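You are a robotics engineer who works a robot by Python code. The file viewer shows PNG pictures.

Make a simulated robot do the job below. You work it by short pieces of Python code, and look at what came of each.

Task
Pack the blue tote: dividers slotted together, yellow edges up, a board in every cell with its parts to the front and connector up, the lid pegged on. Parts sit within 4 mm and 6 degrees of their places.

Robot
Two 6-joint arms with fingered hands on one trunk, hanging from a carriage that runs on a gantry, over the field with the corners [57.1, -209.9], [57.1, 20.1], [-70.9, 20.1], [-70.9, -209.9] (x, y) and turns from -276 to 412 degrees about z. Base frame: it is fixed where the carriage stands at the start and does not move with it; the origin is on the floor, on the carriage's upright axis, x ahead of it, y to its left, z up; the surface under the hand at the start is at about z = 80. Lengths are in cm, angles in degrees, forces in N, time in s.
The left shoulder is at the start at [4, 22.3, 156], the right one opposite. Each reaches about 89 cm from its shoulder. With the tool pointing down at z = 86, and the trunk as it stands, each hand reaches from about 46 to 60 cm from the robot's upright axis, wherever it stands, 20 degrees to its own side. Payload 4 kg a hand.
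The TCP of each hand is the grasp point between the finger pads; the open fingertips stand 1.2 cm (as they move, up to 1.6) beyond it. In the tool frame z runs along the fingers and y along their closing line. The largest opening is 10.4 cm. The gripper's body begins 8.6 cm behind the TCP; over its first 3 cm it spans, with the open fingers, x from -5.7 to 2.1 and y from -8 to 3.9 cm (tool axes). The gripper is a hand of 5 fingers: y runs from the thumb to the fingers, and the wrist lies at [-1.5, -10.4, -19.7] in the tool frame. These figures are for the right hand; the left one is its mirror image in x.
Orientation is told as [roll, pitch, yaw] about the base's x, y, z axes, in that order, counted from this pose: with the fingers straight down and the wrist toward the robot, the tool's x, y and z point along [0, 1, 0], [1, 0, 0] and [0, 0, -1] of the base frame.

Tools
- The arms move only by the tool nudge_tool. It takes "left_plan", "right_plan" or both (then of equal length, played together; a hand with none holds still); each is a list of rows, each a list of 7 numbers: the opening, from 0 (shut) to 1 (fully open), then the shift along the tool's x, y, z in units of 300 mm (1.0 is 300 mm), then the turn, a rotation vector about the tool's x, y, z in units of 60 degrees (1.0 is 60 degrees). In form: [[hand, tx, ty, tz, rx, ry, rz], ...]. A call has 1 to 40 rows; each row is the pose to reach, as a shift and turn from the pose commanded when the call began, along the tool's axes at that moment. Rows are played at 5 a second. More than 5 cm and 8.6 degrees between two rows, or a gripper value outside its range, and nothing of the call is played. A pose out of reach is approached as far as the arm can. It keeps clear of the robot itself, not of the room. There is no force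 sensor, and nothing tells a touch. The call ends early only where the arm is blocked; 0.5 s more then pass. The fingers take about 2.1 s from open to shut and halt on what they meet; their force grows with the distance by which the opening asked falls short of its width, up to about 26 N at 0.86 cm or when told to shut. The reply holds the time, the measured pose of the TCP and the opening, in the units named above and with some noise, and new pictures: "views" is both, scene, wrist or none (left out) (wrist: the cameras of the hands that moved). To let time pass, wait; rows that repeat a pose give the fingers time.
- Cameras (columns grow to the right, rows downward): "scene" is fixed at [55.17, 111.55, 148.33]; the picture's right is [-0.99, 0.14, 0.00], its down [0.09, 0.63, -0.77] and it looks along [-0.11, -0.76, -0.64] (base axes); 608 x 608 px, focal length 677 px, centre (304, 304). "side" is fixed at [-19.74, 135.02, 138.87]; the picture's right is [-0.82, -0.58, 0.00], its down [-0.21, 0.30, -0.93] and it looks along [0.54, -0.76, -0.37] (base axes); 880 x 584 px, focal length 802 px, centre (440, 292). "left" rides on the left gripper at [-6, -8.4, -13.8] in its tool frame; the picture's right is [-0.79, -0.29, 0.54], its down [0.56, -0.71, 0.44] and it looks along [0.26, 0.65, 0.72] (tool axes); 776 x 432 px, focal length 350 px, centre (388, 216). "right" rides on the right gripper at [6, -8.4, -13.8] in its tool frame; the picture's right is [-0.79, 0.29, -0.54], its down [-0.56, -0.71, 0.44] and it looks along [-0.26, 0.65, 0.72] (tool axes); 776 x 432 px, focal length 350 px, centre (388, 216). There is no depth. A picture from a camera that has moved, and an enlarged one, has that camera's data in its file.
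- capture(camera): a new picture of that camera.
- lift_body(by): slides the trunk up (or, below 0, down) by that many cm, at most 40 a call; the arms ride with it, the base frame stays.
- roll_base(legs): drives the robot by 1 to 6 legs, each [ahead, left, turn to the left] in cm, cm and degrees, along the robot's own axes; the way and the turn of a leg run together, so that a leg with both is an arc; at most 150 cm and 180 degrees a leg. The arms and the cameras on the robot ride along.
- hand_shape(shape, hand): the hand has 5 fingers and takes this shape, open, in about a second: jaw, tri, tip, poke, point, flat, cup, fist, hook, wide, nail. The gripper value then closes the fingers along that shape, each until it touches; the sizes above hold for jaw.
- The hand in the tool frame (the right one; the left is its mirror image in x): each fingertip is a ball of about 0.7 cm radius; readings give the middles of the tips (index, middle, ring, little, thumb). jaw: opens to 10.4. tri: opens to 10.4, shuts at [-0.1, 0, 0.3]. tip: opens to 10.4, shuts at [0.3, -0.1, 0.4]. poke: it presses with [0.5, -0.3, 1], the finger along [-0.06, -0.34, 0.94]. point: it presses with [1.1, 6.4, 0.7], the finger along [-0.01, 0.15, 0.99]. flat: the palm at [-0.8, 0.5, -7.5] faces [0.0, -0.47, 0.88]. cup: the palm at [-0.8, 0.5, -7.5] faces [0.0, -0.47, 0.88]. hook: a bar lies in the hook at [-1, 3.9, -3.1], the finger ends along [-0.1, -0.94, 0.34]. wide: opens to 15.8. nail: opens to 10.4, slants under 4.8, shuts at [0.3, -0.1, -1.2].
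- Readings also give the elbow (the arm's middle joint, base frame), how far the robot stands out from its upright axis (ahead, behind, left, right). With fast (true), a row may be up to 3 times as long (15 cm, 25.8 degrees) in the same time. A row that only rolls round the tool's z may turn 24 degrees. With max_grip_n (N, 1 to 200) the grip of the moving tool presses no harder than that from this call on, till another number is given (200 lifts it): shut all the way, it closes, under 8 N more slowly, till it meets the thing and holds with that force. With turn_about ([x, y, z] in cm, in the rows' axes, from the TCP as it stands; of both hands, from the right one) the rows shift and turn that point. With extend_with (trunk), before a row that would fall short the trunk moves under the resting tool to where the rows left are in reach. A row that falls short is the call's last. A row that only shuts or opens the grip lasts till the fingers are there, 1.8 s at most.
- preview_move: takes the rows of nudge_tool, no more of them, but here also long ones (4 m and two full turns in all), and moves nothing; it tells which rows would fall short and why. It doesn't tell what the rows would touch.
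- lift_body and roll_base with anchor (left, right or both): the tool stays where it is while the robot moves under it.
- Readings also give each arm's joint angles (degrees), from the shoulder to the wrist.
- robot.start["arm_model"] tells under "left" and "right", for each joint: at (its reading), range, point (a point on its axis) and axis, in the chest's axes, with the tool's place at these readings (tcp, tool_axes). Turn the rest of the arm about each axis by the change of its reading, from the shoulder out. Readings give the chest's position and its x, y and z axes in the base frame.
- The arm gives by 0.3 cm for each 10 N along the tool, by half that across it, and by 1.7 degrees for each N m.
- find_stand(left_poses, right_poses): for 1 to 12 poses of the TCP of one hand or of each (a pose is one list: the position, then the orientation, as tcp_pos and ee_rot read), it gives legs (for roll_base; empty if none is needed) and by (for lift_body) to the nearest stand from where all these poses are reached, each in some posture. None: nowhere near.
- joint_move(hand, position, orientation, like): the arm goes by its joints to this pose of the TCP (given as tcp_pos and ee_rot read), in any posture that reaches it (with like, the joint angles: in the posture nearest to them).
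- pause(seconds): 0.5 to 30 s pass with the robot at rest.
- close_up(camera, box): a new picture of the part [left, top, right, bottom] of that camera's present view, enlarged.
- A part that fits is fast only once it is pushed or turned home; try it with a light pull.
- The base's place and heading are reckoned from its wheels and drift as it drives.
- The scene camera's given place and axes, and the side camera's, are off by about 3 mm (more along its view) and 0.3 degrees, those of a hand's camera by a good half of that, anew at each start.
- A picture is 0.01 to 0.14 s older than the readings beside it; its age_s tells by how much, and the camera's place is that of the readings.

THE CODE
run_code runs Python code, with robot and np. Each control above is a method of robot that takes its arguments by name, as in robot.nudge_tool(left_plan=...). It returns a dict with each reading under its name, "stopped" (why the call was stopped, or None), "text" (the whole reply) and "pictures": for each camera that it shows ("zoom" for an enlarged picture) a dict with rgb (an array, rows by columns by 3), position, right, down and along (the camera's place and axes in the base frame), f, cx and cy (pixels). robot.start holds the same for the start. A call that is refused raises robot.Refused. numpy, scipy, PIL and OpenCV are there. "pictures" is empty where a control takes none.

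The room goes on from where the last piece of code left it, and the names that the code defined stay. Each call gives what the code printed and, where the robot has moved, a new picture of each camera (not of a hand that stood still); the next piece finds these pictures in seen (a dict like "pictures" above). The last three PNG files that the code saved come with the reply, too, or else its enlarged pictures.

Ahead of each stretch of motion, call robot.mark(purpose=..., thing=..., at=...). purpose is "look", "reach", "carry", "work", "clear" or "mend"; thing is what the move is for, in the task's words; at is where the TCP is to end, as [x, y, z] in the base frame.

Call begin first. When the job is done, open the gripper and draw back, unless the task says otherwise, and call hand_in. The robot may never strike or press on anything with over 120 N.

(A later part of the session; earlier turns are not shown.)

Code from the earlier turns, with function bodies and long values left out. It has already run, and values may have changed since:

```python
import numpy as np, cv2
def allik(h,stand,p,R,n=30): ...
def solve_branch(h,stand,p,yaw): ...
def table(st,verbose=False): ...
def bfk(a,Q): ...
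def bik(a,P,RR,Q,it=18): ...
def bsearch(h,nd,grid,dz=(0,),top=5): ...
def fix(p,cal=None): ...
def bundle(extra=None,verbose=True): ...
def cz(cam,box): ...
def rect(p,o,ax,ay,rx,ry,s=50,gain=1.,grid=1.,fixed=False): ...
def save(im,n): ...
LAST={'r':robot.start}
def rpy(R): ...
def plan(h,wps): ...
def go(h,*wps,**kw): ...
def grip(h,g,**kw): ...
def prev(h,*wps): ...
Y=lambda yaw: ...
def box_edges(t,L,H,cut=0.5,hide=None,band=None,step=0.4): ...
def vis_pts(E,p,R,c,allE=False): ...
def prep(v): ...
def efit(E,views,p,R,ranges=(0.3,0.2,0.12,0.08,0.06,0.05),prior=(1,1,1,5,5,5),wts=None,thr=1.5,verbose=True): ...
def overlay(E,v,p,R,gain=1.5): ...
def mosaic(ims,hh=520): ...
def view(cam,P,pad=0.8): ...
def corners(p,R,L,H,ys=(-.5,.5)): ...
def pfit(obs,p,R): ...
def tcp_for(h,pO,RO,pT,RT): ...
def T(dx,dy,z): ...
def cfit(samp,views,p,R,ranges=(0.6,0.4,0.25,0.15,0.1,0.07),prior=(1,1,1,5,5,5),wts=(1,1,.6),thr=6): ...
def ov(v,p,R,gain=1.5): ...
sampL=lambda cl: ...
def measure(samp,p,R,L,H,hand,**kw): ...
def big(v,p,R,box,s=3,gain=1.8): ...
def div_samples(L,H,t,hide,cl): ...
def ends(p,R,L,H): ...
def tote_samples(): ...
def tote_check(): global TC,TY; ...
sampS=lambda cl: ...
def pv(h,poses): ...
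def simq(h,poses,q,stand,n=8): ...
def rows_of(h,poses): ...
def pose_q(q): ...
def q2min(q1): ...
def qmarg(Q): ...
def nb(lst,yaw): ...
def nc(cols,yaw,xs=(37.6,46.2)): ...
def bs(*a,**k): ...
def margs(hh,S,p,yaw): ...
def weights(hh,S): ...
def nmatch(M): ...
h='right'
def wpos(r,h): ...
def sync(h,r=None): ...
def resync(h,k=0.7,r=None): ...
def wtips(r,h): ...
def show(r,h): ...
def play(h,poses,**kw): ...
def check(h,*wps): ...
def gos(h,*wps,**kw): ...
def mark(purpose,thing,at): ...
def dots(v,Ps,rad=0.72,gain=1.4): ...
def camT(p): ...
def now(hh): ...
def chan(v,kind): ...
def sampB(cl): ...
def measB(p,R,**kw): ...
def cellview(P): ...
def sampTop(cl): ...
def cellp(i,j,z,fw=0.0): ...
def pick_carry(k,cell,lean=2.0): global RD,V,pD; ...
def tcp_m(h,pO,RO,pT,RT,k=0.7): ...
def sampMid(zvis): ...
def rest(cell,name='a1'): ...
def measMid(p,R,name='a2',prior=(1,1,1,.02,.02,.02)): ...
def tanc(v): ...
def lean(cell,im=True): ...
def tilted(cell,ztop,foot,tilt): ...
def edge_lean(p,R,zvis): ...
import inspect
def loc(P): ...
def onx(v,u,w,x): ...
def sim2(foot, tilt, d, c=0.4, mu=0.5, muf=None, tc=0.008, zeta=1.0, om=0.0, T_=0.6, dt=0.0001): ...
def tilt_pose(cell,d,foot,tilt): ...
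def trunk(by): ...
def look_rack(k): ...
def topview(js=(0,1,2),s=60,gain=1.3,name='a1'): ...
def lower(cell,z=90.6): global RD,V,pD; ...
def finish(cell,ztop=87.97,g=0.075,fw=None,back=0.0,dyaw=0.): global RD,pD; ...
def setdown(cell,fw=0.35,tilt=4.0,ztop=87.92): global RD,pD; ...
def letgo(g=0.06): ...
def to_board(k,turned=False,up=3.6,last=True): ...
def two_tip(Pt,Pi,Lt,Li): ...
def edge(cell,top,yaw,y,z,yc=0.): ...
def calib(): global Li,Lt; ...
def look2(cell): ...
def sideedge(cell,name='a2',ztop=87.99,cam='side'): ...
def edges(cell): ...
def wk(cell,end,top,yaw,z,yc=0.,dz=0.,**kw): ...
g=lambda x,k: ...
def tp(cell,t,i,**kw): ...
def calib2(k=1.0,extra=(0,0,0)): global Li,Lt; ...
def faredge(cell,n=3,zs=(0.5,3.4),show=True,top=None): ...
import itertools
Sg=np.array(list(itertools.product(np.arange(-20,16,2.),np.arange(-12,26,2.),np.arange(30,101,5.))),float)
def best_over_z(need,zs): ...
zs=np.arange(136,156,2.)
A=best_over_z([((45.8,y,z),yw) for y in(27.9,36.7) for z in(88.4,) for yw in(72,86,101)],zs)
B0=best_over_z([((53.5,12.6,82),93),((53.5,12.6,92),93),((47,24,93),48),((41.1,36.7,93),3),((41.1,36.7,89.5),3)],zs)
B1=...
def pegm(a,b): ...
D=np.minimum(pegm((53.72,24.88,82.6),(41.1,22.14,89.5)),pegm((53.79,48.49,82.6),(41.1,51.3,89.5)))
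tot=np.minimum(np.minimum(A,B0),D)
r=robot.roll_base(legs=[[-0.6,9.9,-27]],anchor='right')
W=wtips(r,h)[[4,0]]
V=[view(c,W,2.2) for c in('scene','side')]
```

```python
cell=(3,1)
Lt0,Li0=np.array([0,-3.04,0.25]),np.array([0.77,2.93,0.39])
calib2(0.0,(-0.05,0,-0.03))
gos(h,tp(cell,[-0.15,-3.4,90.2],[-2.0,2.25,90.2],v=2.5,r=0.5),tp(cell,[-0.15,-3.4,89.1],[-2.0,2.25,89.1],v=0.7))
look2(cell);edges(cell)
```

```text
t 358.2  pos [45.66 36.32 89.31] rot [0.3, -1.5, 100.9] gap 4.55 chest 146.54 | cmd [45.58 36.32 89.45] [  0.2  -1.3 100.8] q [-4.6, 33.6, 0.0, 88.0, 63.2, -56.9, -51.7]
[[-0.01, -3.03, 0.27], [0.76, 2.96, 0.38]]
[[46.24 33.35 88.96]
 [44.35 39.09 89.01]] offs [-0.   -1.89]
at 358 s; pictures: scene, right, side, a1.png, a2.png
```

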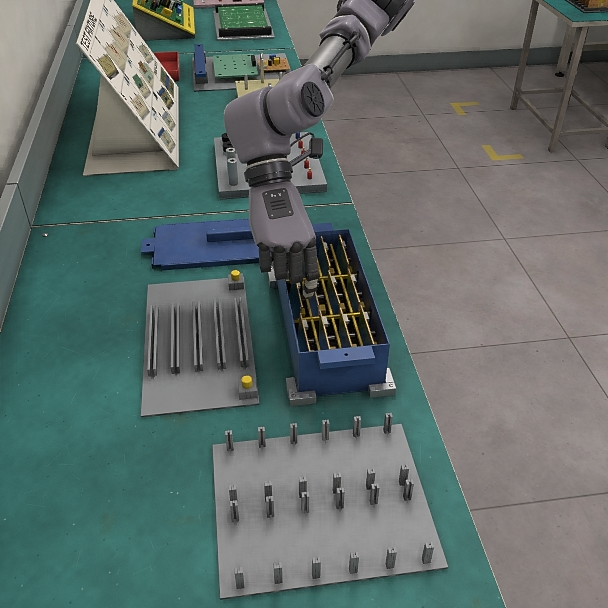

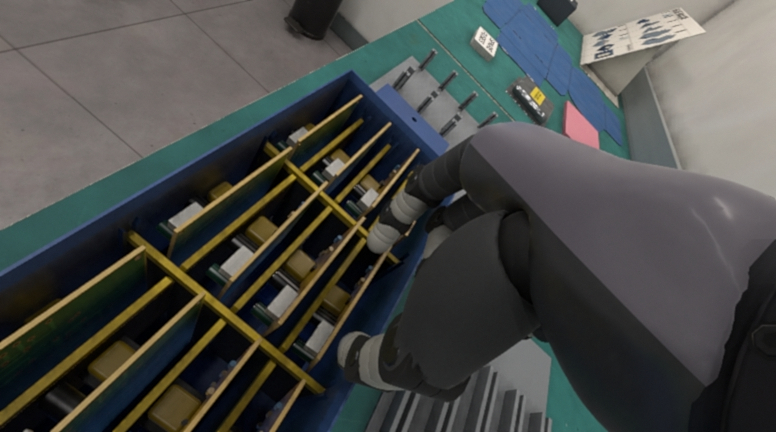

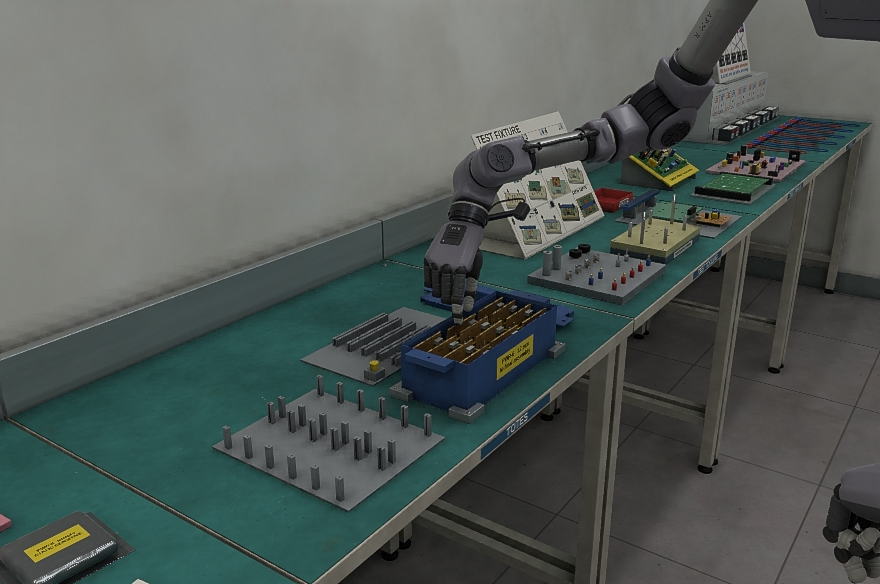

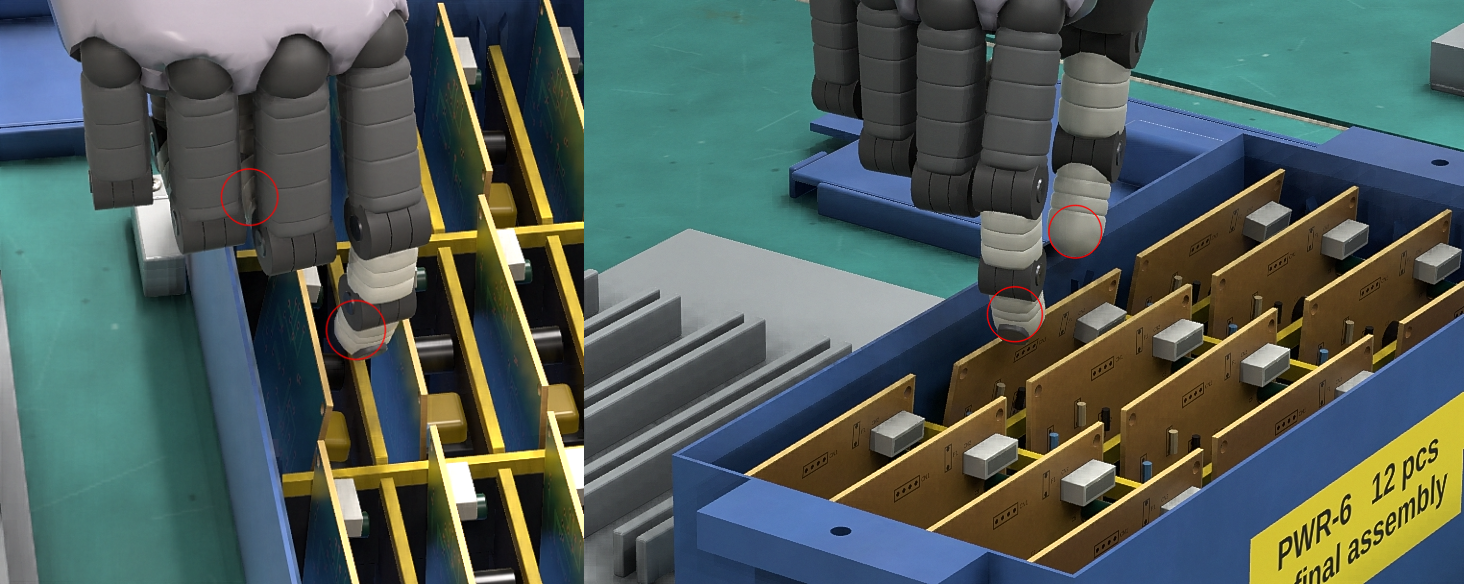

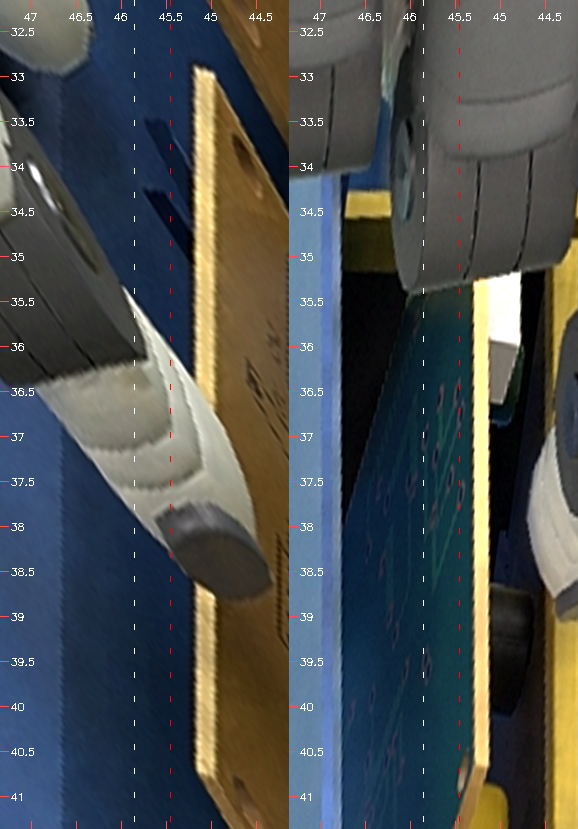

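```python
gos(h,tp(cell,[-0.33,-3.4,88.8],[-2.1,2.28,88.8],v=0.4,r=0.05),tp(cell,[-0.35,-3.4,88.25],[-2.05,2.3,88.25],v=0.4,r=0.05),tp(cell,[-0.33,-3.4,88.25],[-1.33,2.46,88.25],v=0.17))
look2(cell);edges(cell);_=tote_check()
```

```text
t 359.9  pos [45.91 36.43 88.44] rot [0.3, -1.3, 92.6] gap 4.41 chest 146.54 | cmd [45.84 36.36 88.6 ] [ 0.2 -1.3 92.3] q [-6.1, 31.7, 0.0, 88.6, 57.1, -52.0, -42.7]
[[-0.03, -3.0, 0.27], [0.76, 2.96, 0.38]]
[[46.07 33.44 88.1 ]
 [45.01 39.36 88.13]] offs [-0.17 -1.23]
tote shift [-0.05  0.03  0.15] n 11 rms px 0.1
at 360 s; pictures: scene, right, side, a1.png, a2.png
```

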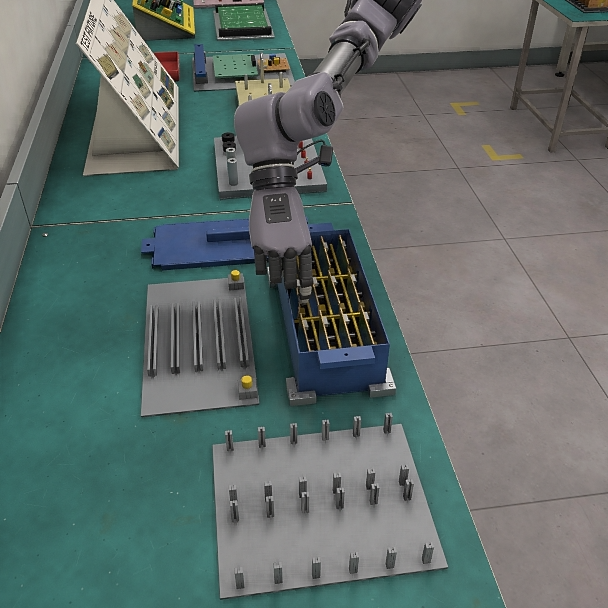

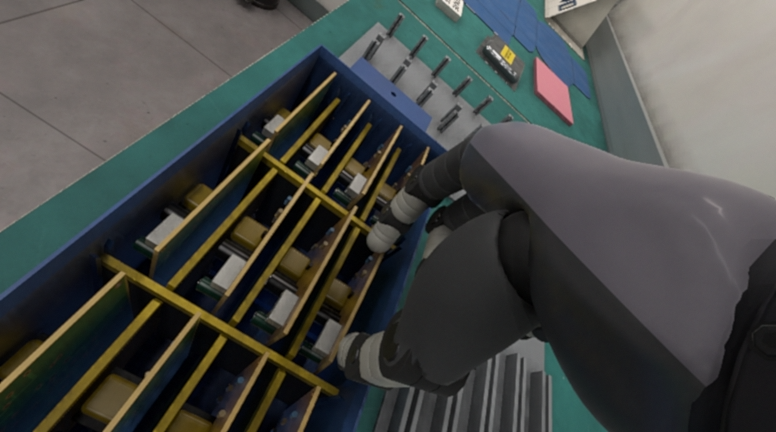

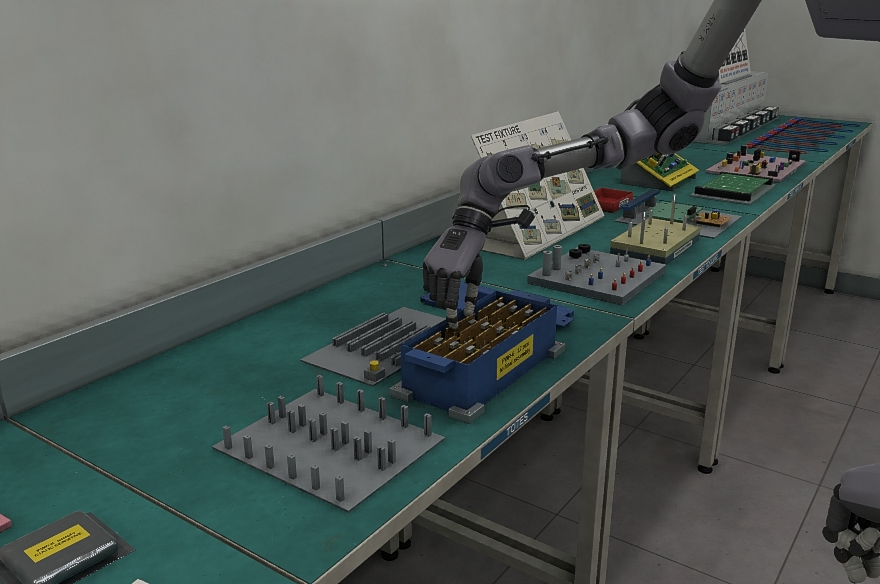

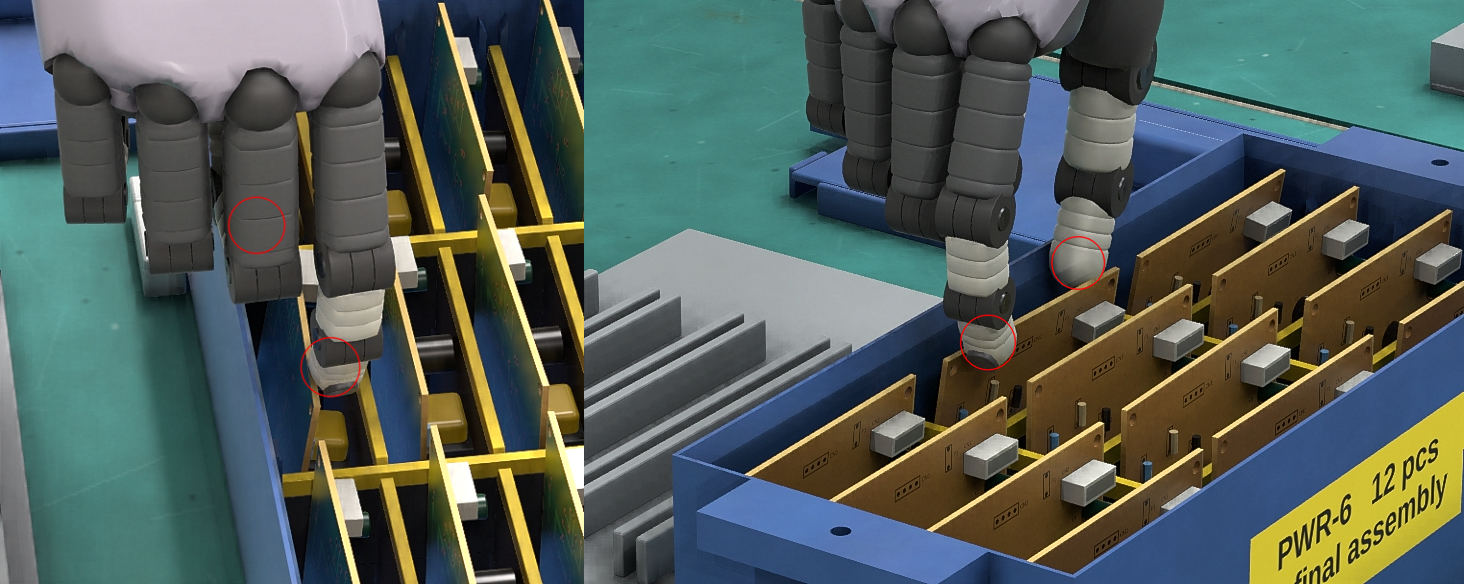

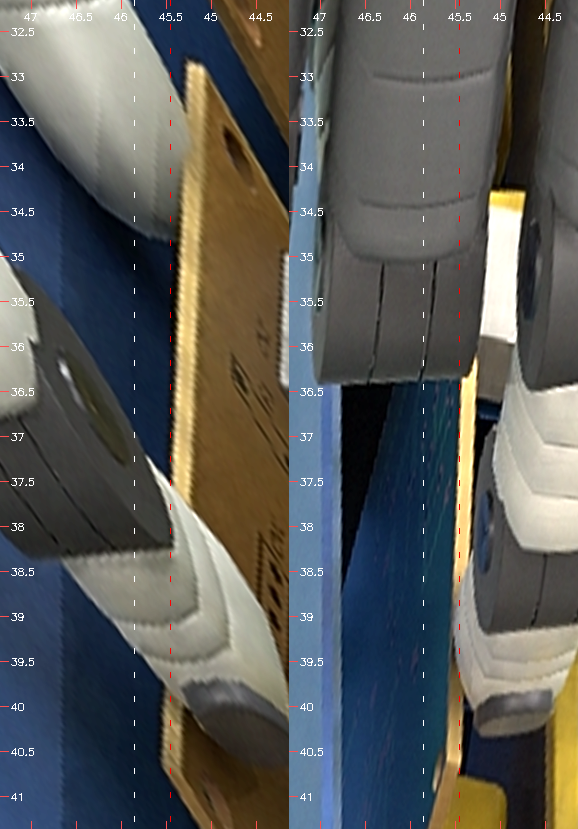

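```python
gos(h,tp(cell,[-0.32,-3.4,88.25],[-1.06,2.5,88.25],v=0.15))
look2(cell);edges(cell)
```

```text
t 360.6  pos [45.98 36.46 88.51] rot [0.2, -1.3, 90.0] gap 4.41 chest 146.54 | cmd [45.99 36.36 88.6 ] [ 0.2 -1.3 89.8] q [-6.7, 31.4, 0.0, 89.2, 55.0, -50.7, -39.2]
[[0.06, -2.98, 0.29], [0.79, 2.89, 0.34]]
[[45.92 33.49 88.15]
 [45.19 39.36 88.24]] offs [-0.32 -1.05]
at 361 s; pictures: scene, side, a1.png, a2.png
```

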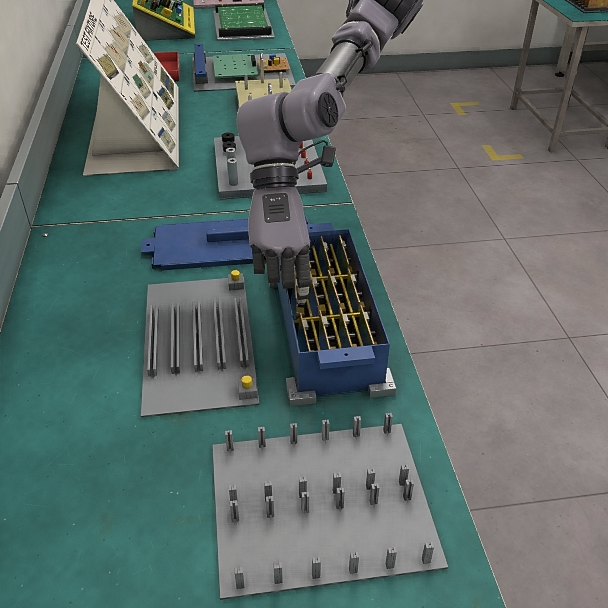

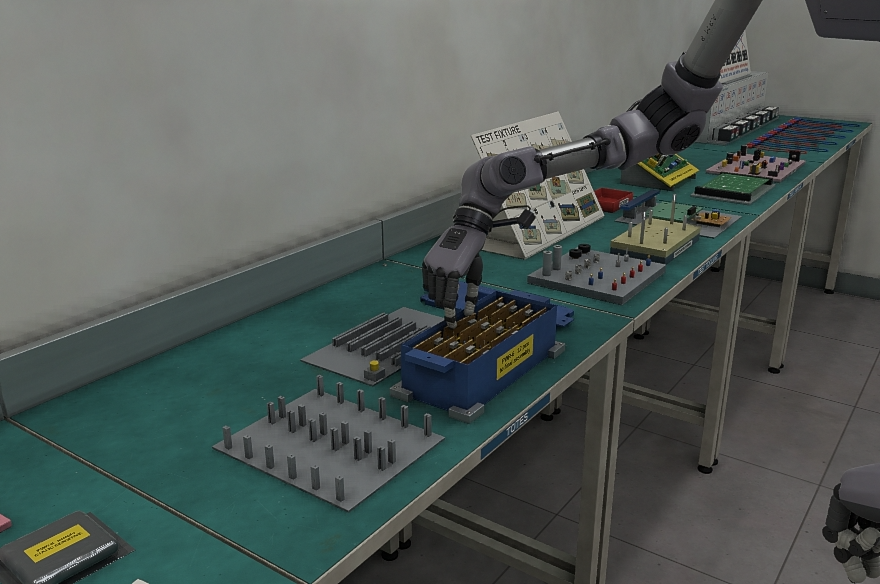

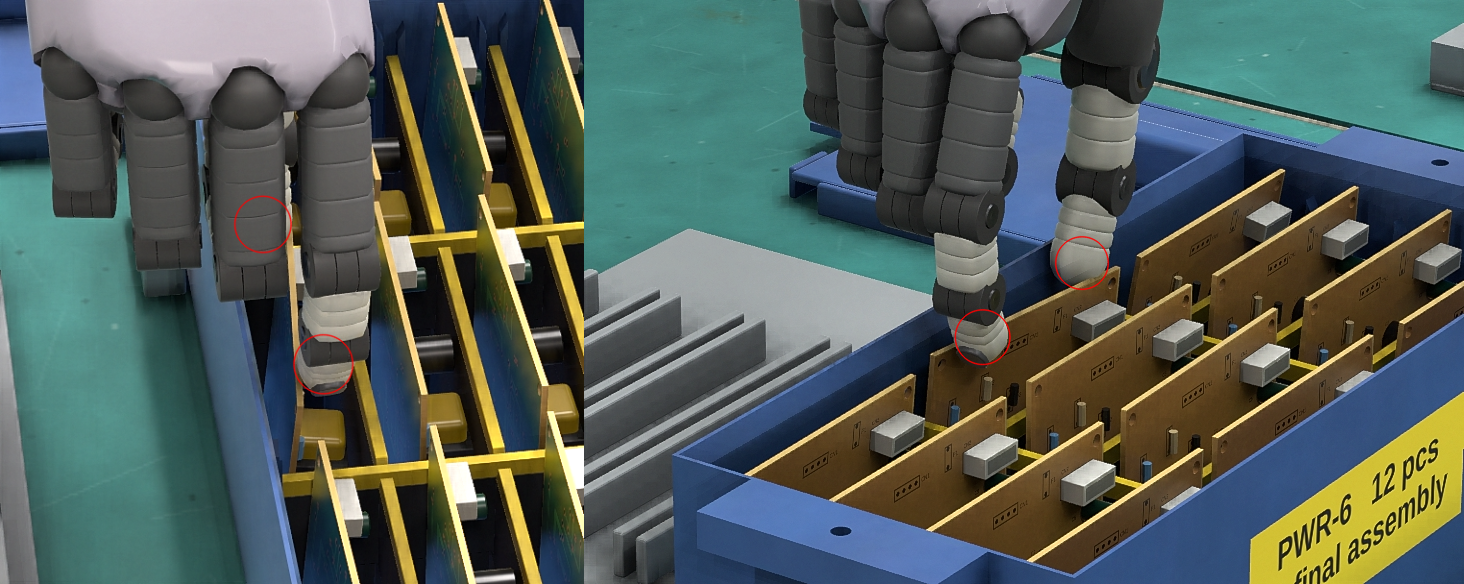

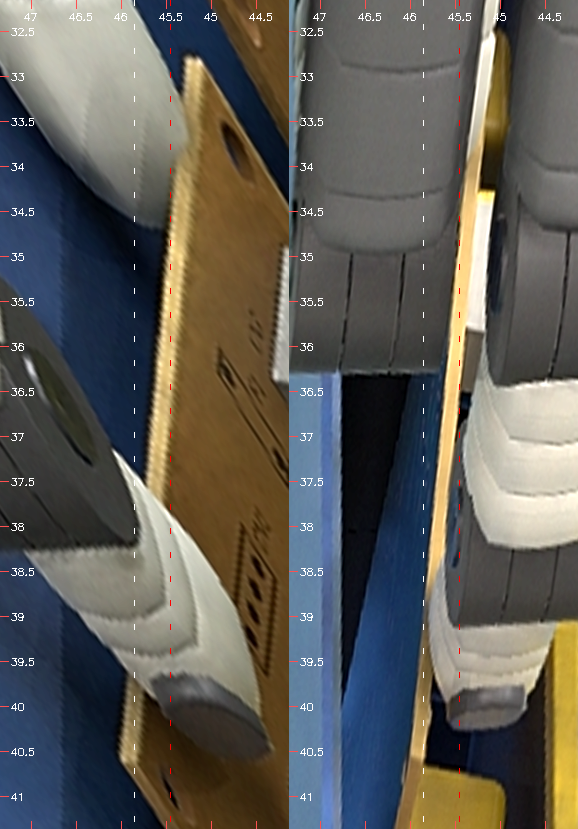

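```python
gos(h,tp(cell,[-0.35,-3.4,88.8],[-1.3,2.46,88.8],v=0.25,r=0.05),tp(cell,[-0.4,-3.4,89.25],[-1.25,2.46,89.25],v=0.5,r=0.1),tp(cell,[-1.1,-3.38,89.25],[-0.1,2.48,89.2],v=0.6,r=0.1),tp(cell,[-1.1,-3.38,89.0],[-0.1,2.48,88.92],v=0.3))
look2(cell);edges(cell)
```

```text
t 362.6  pos [46.27 36.5  89.16] rot [0.0, -0.5, 72.9] gap 4.41 chest 146.54 | cmd [46.07 36.24 89.31] [ 0.1 -0.6 73. ] q [-10.0, 27.6, 0.0, 93.9, 35.9, -46.8, -14.1]
[[0.06, -2.98, 0.29], [0.79, 2.89, 0.34]]
[[45.34 33.67 88.84]
 [46.37 39.5  88.85]] offs [-0.9   0.12]
at 363 s; pictures: scene, right, side, a1.png, a2.png
```

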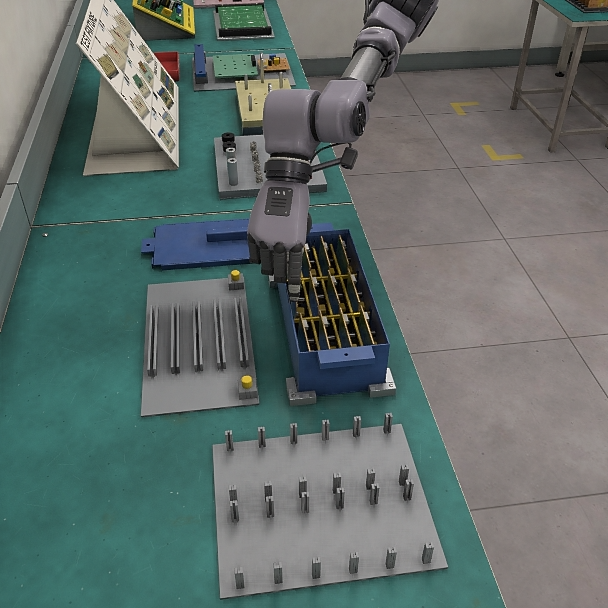

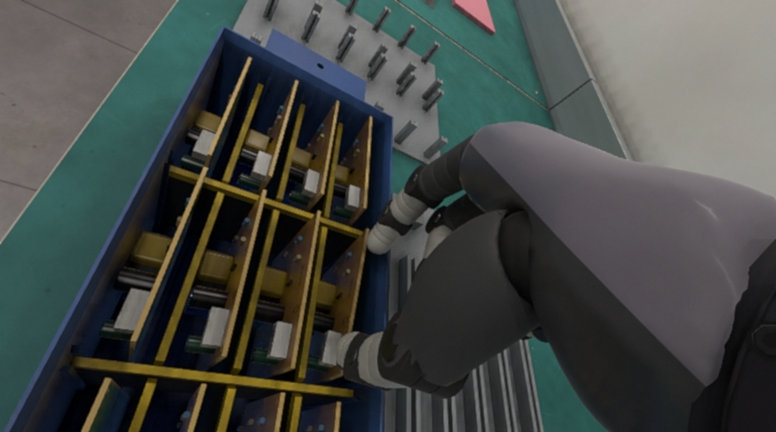

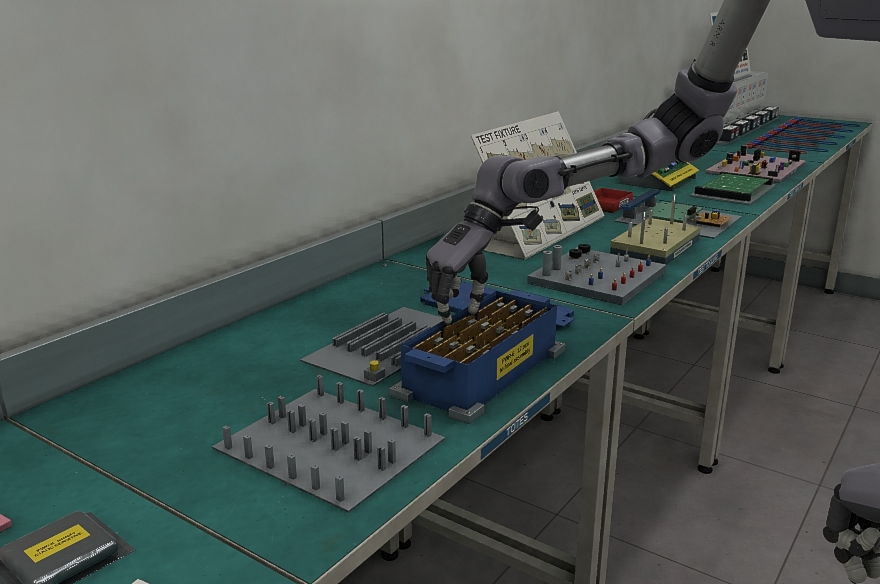

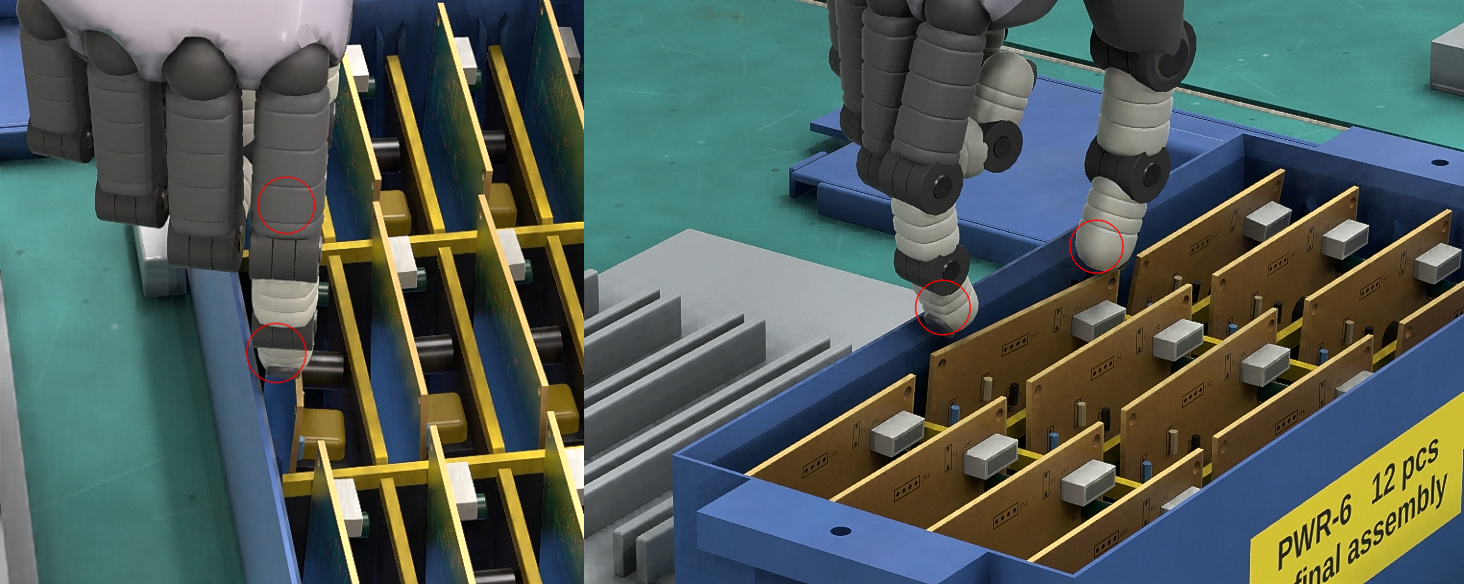

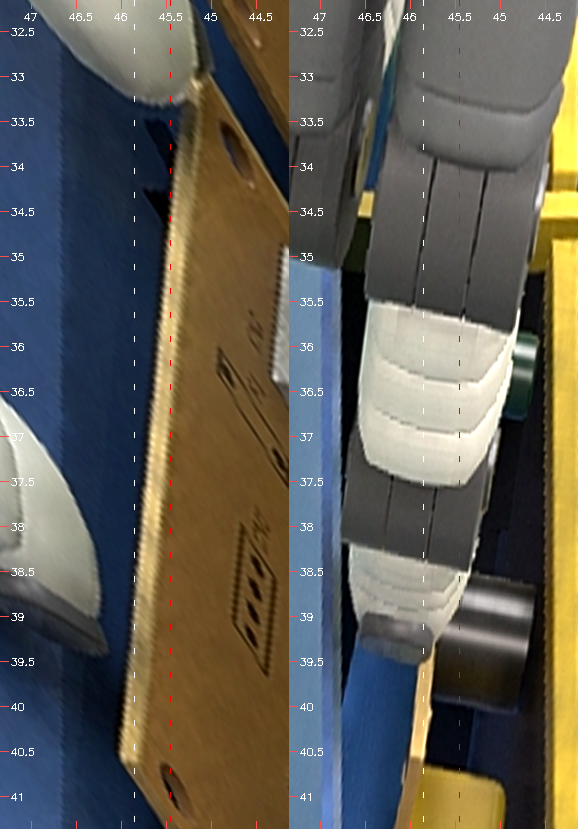

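```python
gos(h,tp(cell,[-1.08,-3.52,88.8],[-0.14,2.35,88.72],v=0.25,r=0.03),tp(cell,[-1.08,-3.52,88.44],[-0.16,2.35,88.34],v=0.2,r=0.02),tp(cell,[-0.6,-3.52,88.48],[-0.18,2.41,88.36],v=0.12))
look2(cell);edges(cell);_=tote_check()
```

```text
t 364.2  pos [46.52 36.33 88.93] rot [-0.3, -0.2, 78.5] gap 4.6 chest 146.69 | cmd [46.29 36.18 88.77] [ 0.  -0.2 78.6] q [-8.6, 29.1, 0.0, 92.2, 42.2, -48.0, -22.5]
[[0.08, -3.11, 0.27], [0.78, 2.92, 0.33]]
[[45.82 33.3  88.65]
 [46.34 39.35 88.61]] offs [-0.42  0.1 ]
tote shift [-0.05  0.04  0.15] n 12 rms px 0.13
at 364 s; pictures: scene, right, side, a1.png, a2.png
```

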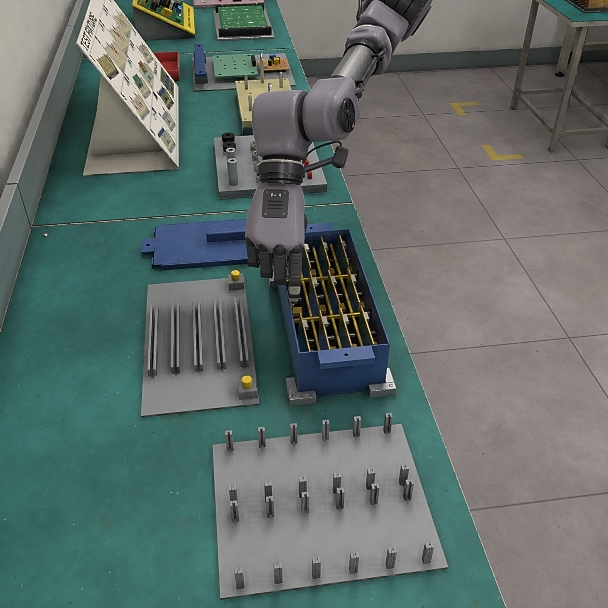

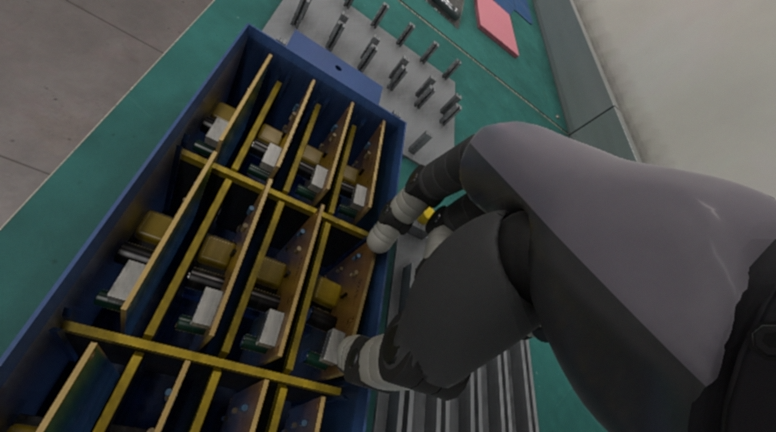

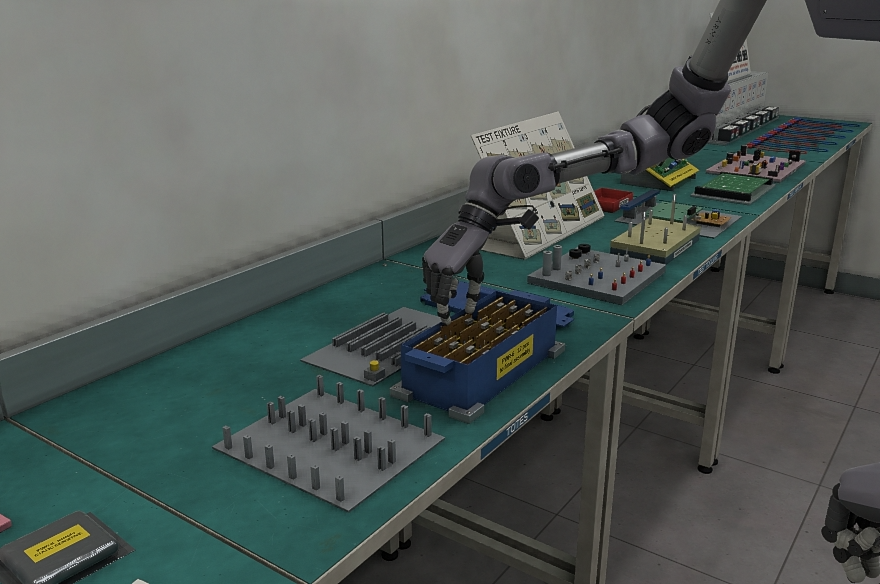

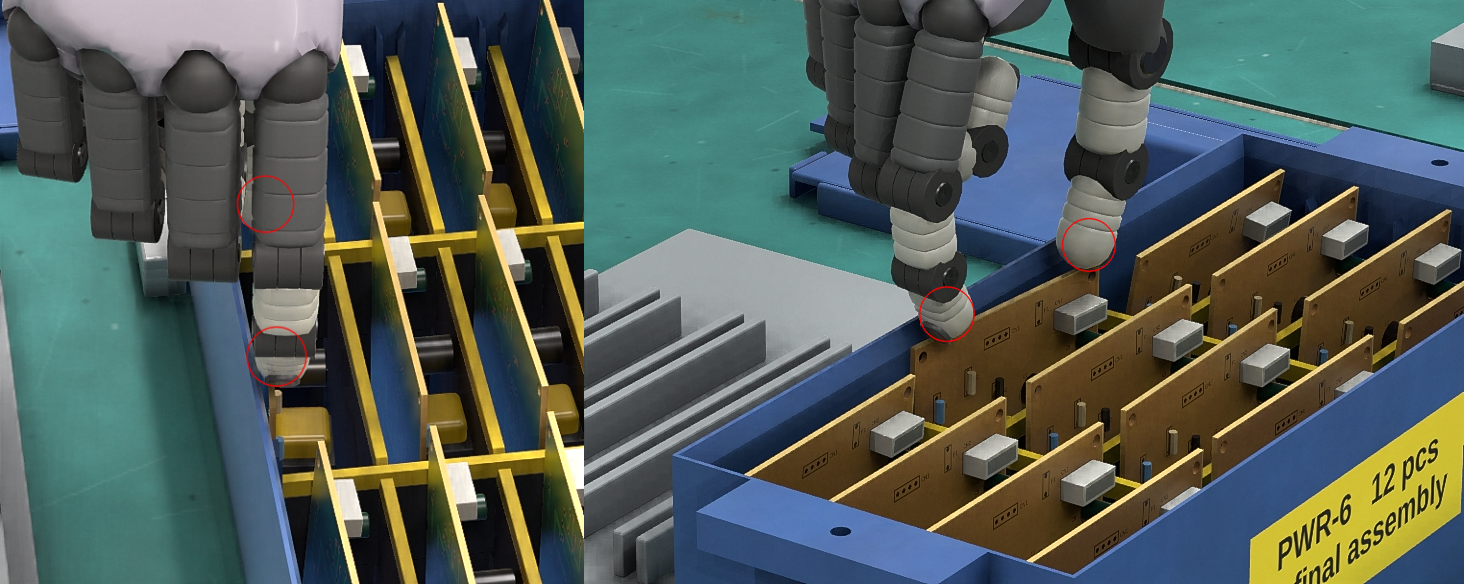

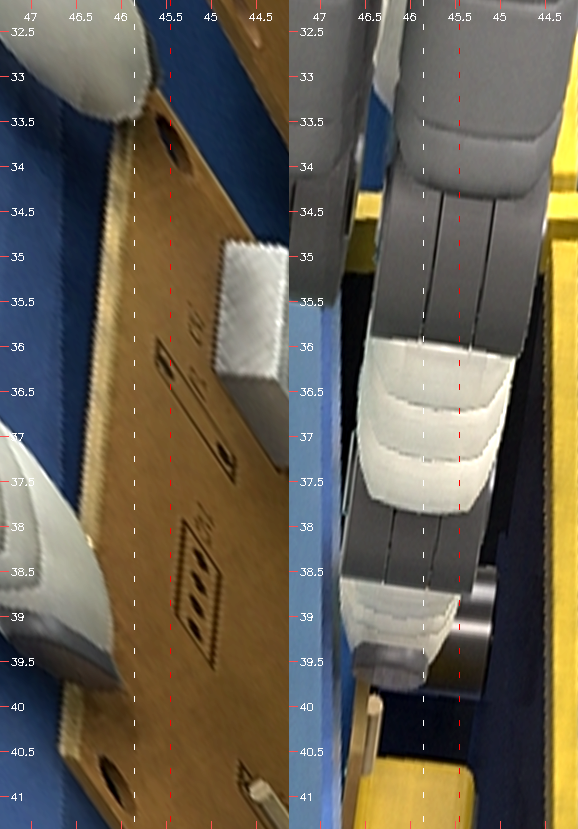

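```python
gos(h,tp(cell,[-0.62,-3.52,88.46],[-0.2,2.41,88.58],v=0.15,r=0.02),tp(cell,[-1.16,-3.52,88.44],[-0.24,2.35,88.56],v=0.14))
look2(cell);edges(cell)
```

```text
t 365.4  pos [46.08 36.34 89.27] rot [0.2, -2.4, 74.1] gap 4.57 chest 146.69 | cmd [45.97 36.1  88.85] [ 0.3 -2.5 73.7] q [-10.9, 28.4, 0.0, 93.8, 38.7, -44.2, -16.4]
[[0.01, -3.04, 0.31], [0.78, 2.92, 0.33]]
[[45.24 33.43 88.83]
 [46.13 39.37 89.07]] offs [-1.   -0.11]
at 365 s; pictures: scene, right, side, a1.png, a2.png
```

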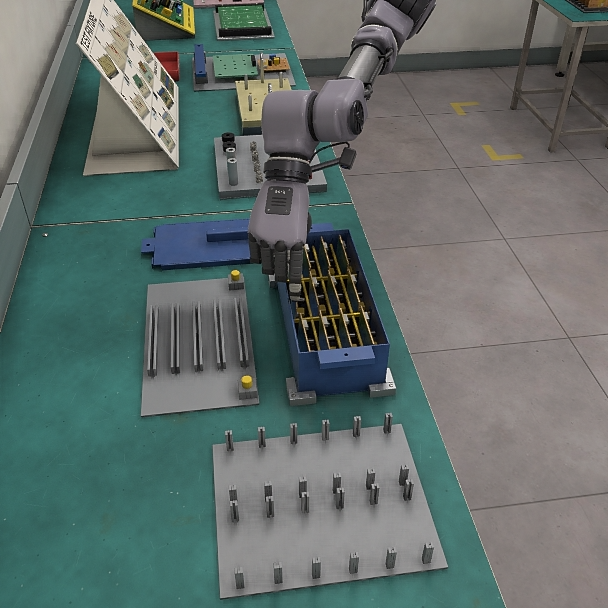

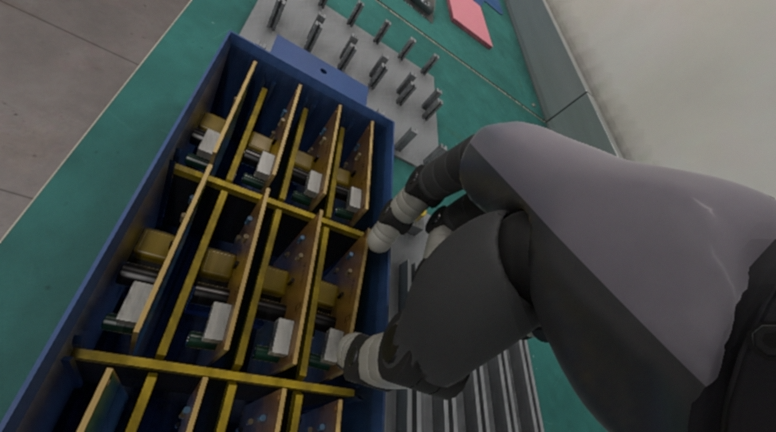

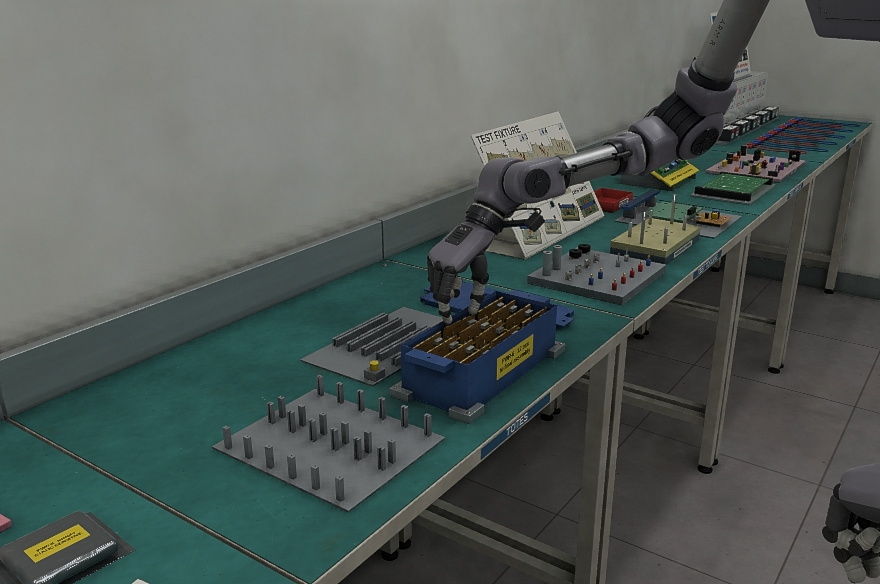

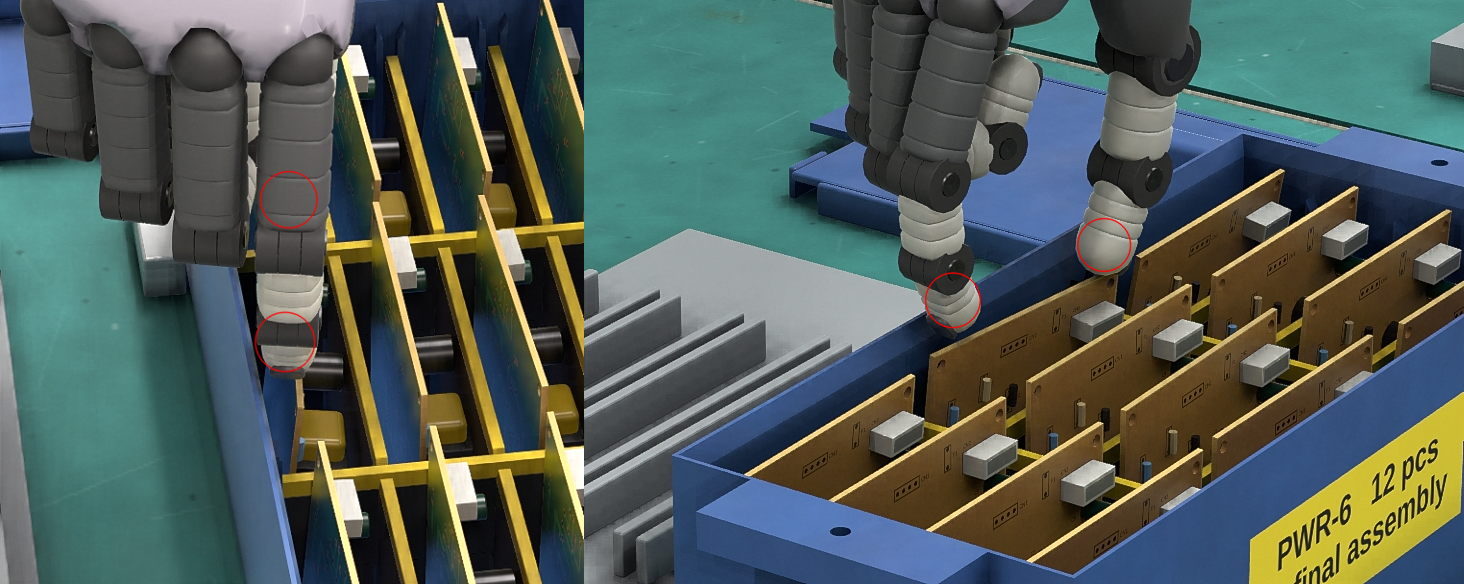

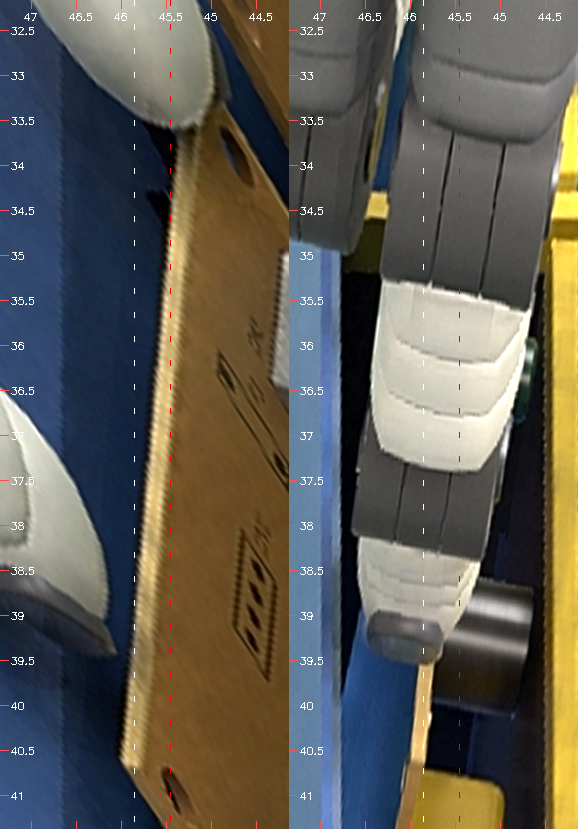

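```python
gos(h,tp(cell,[-1.14,-3.52,88.42],[-0.21,2.35,88.12],v=0.12,r=0.02),tp(cell,[-0.68,-3.52,88.46],[-0.27,2.41,88.12],v=0.12))
look2(cell);edges(cell);_=tote_check()
```

```text
t 366.9  pos [46.31 36.53 89.01] rot [-0.2, 1.3, 79.0] gap 4.38 chest 146.69 | cmd [46.21 36.2  88.64] [-0.2  1.9 78.7] q [-7.8, 28.6, 0.0, 92.2, 41.1, -50.3, -22.3]
[[0.01, -3.04, 0.31], [0.8, 2.81, 0.39]]
[[45.72 33.54 88.77]
 [46.06 39.43 88.55]] offs [-0.52 -0.18]
tote shift [-0.05  0.04  0.15] n 12 rms px 0.16
at 367 s; pictures: scene, right, side, a1.png, a2.png
```

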